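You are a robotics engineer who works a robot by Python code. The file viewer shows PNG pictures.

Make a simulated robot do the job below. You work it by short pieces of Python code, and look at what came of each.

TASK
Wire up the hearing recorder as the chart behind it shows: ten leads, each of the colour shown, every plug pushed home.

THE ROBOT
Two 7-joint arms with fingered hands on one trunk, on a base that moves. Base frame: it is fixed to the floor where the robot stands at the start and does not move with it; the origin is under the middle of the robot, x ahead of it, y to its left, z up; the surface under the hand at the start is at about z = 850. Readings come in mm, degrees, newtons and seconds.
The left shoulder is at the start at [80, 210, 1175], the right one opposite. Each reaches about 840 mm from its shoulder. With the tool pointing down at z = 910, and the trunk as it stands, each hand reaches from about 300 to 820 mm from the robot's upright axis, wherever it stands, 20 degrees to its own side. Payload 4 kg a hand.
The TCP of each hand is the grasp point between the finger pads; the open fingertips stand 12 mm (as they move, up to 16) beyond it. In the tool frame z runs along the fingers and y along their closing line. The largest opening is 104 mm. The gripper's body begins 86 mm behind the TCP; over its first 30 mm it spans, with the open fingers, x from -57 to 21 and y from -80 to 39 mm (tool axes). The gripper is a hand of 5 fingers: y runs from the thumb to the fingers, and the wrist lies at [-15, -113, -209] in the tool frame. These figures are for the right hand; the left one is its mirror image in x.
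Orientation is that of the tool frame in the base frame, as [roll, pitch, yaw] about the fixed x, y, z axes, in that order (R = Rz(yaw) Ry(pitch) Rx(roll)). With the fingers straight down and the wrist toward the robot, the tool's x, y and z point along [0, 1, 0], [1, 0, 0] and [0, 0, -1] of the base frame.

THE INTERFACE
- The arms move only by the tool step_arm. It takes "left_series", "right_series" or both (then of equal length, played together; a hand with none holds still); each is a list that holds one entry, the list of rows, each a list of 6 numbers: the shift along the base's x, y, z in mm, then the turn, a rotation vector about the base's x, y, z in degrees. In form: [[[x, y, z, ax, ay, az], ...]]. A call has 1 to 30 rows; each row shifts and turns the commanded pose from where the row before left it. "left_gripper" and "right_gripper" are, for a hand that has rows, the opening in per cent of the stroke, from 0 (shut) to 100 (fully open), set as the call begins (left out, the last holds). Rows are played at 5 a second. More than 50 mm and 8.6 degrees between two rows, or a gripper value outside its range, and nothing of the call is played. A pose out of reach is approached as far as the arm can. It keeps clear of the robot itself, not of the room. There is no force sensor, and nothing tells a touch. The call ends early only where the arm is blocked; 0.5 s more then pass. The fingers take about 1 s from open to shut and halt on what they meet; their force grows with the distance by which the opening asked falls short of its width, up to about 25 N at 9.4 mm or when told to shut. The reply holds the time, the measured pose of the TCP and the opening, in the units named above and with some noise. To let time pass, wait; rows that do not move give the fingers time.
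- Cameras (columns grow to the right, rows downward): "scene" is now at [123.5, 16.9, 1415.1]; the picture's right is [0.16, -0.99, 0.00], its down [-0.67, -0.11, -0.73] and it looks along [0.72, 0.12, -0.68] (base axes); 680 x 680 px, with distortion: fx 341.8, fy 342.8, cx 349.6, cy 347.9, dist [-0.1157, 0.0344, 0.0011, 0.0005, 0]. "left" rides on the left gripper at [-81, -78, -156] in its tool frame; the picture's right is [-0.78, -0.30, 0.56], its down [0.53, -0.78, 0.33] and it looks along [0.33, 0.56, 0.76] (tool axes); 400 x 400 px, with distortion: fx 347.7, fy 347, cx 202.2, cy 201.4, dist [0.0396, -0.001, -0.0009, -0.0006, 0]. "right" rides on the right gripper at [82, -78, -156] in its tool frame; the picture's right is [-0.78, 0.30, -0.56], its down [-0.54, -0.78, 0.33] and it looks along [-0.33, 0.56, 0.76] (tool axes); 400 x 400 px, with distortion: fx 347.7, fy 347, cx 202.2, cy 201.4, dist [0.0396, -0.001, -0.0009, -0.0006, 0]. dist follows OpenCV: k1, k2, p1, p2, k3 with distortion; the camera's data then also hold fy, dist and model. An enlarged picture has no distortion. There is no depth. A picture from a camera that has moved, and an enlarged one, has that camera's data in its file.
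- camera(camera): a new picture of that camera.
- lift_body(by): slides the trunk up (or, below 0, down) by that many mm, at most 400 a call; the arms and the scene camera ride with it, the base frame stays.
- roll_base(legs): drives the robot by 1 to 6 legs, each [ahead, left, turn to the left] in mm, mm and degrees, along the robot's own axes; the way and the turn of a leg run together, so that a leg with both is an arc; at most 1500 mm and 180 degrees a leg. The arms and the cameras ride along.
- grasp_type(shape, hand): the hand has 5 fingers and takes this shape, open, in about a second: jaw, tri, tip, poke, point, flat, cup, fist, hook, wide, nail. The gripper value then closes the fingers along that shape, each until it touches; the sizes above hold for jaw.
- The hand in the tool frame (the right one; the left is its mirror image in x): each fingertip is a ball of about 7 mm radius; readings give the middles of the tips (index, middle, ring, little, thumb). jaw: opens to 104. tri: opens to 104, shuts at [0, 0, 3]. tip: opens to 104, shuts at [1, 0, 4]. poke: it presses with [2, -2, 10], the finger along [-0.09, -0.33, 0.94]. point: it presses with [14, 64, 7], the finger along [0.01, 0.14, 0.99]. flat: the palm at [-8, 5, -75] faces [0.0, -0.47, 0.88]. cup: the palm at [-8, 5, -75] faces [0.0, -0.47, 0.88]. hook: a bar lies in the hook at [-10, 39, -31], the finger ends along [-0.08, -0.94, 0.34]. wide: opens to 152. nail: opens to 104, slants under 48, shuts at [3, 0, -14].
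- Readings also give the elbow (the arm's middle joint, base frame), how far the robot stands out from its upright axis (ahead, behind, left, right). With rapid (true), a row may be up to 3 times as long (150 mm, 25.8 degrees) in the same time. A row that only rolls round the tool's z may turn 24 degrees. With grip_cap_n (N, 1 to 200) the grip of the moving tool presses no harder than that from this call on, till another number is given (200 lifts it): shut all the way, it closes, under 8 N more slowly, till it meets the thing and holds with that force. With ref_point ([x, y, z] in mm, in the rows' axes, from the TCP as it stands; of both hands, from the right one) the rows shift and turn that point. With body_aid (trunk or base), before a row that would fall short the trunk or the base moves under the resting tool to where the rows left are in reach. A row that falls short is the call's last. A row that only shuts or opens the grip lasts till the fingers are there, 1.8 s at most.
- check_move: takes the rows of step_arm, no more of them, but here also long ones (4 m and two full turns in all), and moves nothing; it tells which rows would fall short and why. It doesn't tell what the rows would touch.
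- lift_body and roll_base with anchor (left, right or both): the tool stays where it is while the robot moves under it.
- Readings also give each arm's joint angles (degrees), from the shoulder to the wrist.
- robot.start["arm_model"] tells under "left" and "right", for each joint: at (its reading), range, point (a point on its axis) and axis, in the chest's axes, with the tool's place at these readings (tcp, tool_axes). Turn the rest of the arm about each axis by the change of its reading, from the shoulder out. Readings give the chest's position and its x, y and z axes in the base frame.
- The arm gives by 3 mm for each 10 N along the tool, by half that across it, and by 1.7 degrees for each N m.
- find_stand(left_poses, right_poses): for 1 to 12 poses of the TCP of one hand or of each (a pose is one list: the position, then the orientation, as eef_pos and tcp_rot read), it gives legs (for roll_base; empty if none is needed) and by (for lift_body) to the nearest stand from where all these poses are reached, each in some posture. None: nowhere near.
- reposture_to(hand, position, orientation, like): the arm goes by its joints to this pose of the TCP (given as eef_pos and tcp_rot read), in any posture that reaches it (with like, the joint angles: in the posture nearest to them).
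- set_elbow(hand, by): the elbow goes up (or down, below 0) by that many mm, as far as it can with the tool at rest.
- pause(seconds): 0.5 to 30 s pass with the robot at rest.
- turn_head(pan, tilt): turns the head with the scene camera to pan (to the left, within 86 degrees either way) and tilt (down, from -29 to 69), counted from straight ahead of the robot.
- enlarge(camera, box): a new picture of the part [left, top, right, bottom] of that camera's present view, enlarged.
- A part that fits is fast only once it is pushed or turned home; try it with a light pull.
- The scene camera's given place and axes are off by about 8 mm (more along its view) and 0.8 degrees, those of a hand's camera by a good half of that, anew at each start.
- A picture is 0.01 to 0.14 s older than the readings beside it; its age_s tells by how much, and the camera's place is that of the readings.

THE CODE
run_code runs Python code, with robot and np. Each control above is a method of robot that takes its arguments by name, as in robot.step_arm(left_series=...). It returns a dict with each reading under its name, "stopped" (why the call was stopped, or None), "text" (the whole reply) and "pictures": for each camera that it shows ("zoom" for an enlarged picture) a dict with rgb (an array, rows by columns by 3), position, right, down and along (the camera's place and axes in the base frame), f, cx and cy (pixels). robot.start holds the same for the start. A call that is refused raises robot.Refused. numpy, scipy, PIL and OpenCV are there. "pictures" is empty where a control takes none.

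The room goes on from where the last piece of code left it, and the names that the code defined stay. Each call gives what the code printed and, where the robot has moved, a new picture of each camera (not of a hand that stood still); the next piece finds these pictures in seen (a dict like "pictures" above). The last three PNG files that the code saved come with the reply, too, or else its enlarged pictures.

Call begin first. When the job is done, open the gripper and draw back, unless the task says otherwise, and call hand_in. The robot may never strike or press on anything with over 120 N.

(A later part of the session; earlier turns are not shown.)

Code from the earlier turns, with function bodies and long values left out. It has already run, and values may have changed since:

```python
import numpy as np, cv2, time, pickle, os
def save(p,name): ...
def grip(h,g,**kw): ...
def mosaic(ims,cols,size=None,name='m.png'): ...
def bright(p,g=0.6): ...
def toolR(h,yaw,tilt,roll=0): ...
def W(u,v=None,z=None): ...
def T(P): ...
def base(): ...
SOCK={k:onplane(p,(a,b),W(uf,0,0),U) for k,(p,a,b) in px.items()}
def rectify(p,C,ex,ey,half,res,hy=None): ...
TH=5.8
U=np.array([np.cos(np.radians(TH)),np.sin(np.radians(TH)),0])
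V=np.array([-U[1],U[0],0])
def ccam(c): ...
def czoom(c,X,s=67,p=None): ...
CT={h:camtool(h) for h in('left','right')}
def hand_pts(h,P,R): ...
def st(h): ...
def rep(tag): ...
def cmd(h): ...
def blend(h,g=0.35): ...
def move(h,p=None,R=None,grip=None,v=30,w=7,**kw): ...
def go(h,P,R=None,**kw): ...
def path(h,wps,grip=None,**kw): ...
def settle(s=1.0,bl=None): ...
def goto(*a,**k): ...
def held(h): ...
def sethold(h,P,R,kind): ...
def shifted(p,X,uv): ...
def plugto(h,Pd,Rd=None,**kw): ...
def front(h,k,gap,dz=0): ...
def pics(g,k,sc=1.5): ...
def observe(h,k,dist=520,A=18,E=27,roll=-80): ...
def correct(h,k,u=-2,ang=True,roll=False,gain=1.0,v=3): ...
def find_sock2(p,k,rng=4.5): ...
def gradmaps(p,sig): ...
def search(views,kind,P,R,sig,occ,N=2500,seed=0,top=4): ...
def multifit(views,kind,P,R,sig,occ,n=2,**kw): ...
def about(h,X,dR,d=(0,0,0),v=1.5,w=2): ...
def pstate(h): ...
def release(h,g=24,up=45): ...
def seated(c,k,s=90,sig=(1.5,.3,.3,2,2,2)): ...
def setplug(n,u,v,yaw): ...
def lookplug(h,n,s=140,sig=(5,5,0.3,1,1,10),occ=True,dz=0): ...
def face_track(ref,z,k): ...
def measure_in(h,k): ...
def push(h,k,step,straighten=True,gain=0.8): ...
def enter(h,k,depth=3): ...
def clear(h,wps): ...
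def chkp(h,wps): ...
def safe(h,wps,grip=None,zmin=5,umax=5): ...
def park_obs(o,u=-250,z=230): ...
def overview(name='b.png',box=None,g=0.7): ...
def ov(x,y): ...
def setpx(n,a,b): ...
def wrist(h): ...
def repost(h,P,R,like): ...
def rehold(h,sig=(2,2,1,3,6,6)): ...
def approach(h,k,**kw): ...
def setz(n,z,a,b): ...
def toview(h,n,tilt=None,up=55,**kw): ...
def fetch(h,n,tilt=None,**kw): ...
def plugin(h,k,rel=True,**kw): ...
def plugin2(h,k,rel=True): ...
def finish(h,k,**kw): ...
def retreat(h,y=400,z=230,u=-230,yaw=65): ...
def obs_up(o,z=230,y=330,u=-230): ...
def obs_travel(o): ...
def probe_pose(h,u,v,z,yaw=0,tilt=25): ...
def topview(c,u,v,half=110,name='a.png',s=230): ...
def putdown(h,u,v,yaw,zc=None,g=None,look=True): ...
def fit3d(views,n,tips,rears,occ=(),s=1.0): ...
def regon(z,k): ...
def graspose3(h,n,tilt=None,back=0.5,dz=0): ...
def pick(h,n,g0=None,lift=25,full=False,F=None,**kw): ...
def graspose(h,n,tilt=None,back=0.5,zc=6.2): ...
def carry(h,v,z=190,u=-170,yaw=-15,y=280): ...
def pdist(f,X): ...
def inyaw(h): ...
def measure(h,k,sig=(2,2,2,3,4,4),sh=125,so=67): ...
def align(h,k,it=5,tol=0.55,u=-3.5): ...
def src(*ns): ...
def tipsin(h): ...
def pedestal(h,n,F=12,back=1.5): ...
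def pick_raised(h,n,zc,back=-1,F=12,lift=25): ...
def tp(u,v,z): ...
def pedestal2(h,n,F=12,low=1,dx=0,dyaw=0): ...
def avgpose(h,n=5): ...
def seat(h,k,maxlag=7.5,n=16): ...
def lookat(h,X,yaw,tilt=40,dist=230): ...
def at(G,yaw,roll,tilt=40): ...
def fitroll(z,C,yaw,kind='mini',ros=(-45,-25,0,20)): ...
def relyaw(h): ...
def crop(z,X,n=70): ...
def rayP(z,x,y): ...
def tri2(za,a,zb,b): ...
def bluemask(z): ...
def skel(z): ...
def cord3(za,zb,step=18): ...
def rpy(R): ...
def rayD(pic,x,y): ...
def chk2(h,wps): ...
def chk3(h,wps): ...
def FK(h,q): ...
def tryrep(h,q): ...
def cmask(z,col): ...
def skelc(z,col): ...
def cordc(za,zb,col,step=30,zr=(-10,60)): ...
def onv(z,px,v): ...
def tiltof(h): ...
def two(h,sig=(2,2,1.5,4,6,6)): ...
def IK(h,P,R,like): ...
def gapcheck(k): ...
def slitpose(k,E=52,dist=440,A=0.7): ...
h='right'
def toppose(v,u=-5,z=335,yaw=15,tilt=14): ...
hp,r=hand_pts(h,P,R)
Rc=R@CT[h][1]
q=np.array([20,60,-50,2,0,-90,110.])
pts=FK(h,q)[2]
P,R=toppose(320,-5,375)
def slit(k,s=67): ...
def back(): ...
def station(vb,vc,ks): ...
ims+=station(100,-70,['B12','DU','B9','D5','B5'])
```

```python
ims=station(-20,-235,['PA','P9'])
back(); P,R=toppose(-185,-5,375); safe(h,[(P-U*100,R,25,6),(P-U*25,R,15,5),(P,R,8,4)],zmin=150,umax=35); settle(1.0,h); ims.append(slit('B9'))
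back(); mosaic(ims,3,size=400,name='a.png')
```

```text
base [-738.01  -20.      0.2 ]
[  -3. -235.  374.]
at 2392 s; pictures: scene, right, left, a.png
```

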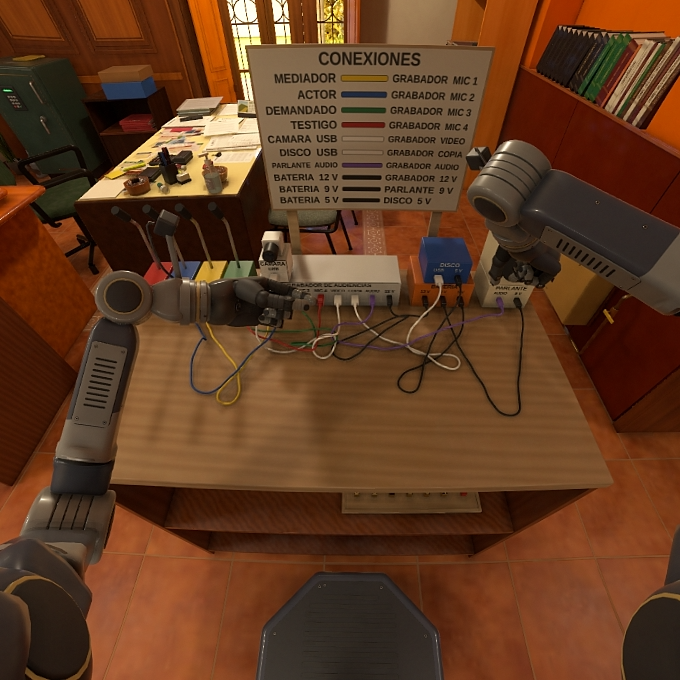

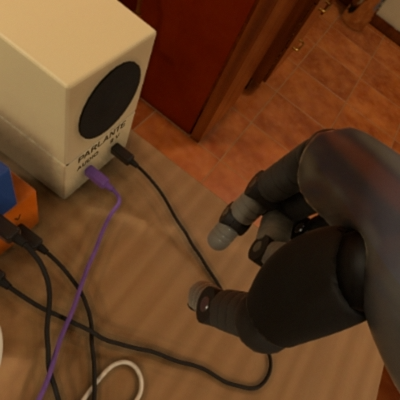

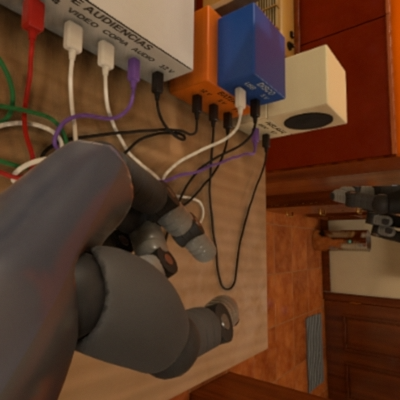

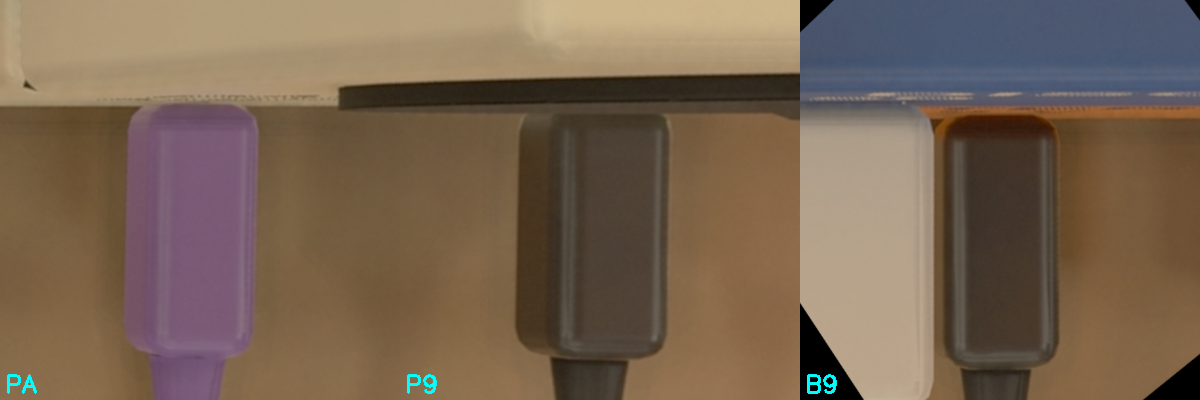

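```python
b=base()
safe('right',[(W(-300,b[1]-420,250),toolR('right',TH+60,35))],grip=100,zmin=60)
safe('left',[(W(-300,b[1]+300,255),toolR('left',TH-80,35)),(W(-330,b[1]+470,260),toolR('left',TH-65,35))],grip=100,zmin=60)
settle(3.0); st('right'); st('left')
im=overview('b.png')
save(bright(czoom('scene',W(-130,-230,20),210),0.65),'a.png')
r=robot.enlarge(camera='scene',box=[255,20,495,260]); save(r['pictures']['zoom'],'c.png')
```

```text
right tcp [-298.5 -440.8  247.6] w 98.9 q [ 98.  76. -59. 103.  89. -74.  42.] elb [-716. -511.  246.]
left tcp [-328.4  449.9  260. ] w 96.8 q [ 88.  65. -33.  93.  81. -98.  26.] elb [-656.  457.  182.]
at 2405 s; pictures: scene, right, left, b.png, a.png, c.png
```

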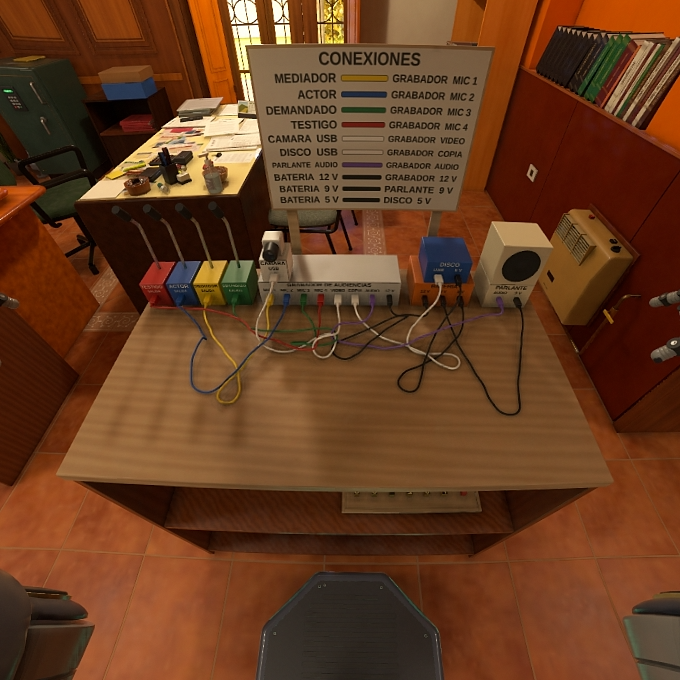

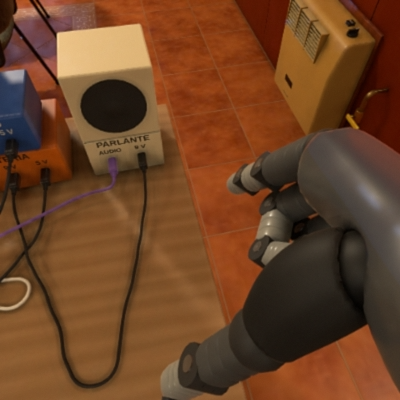

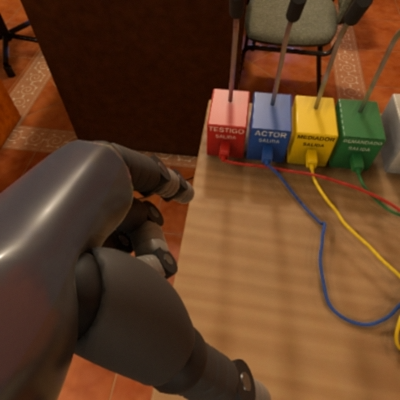

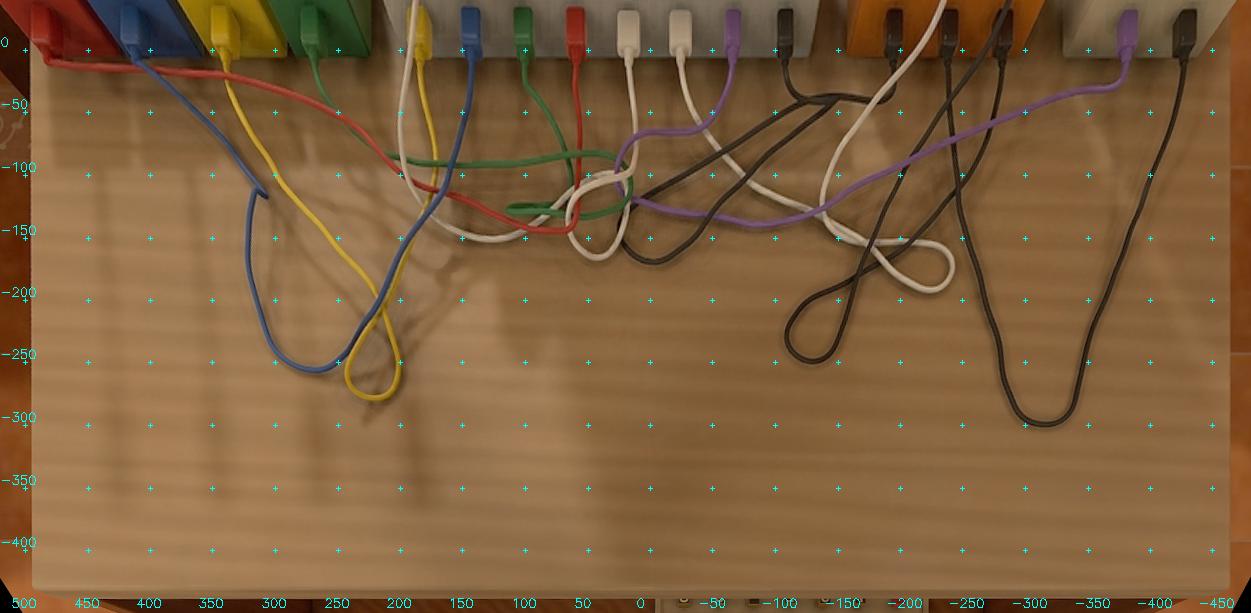

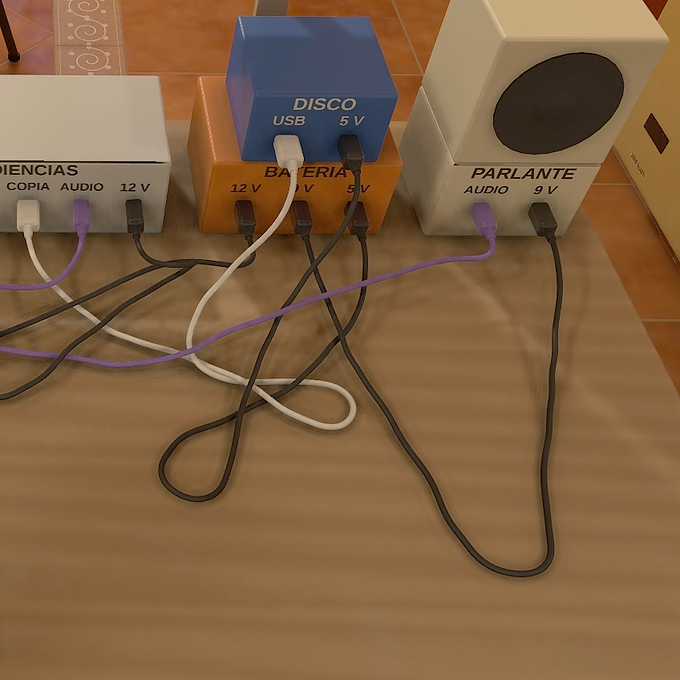

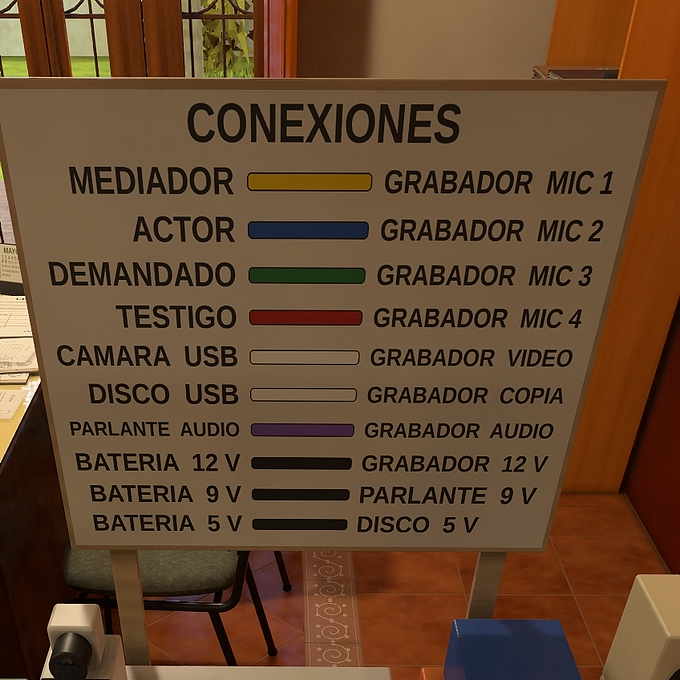

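Request:
hand_in()

```text
Handed in.
```

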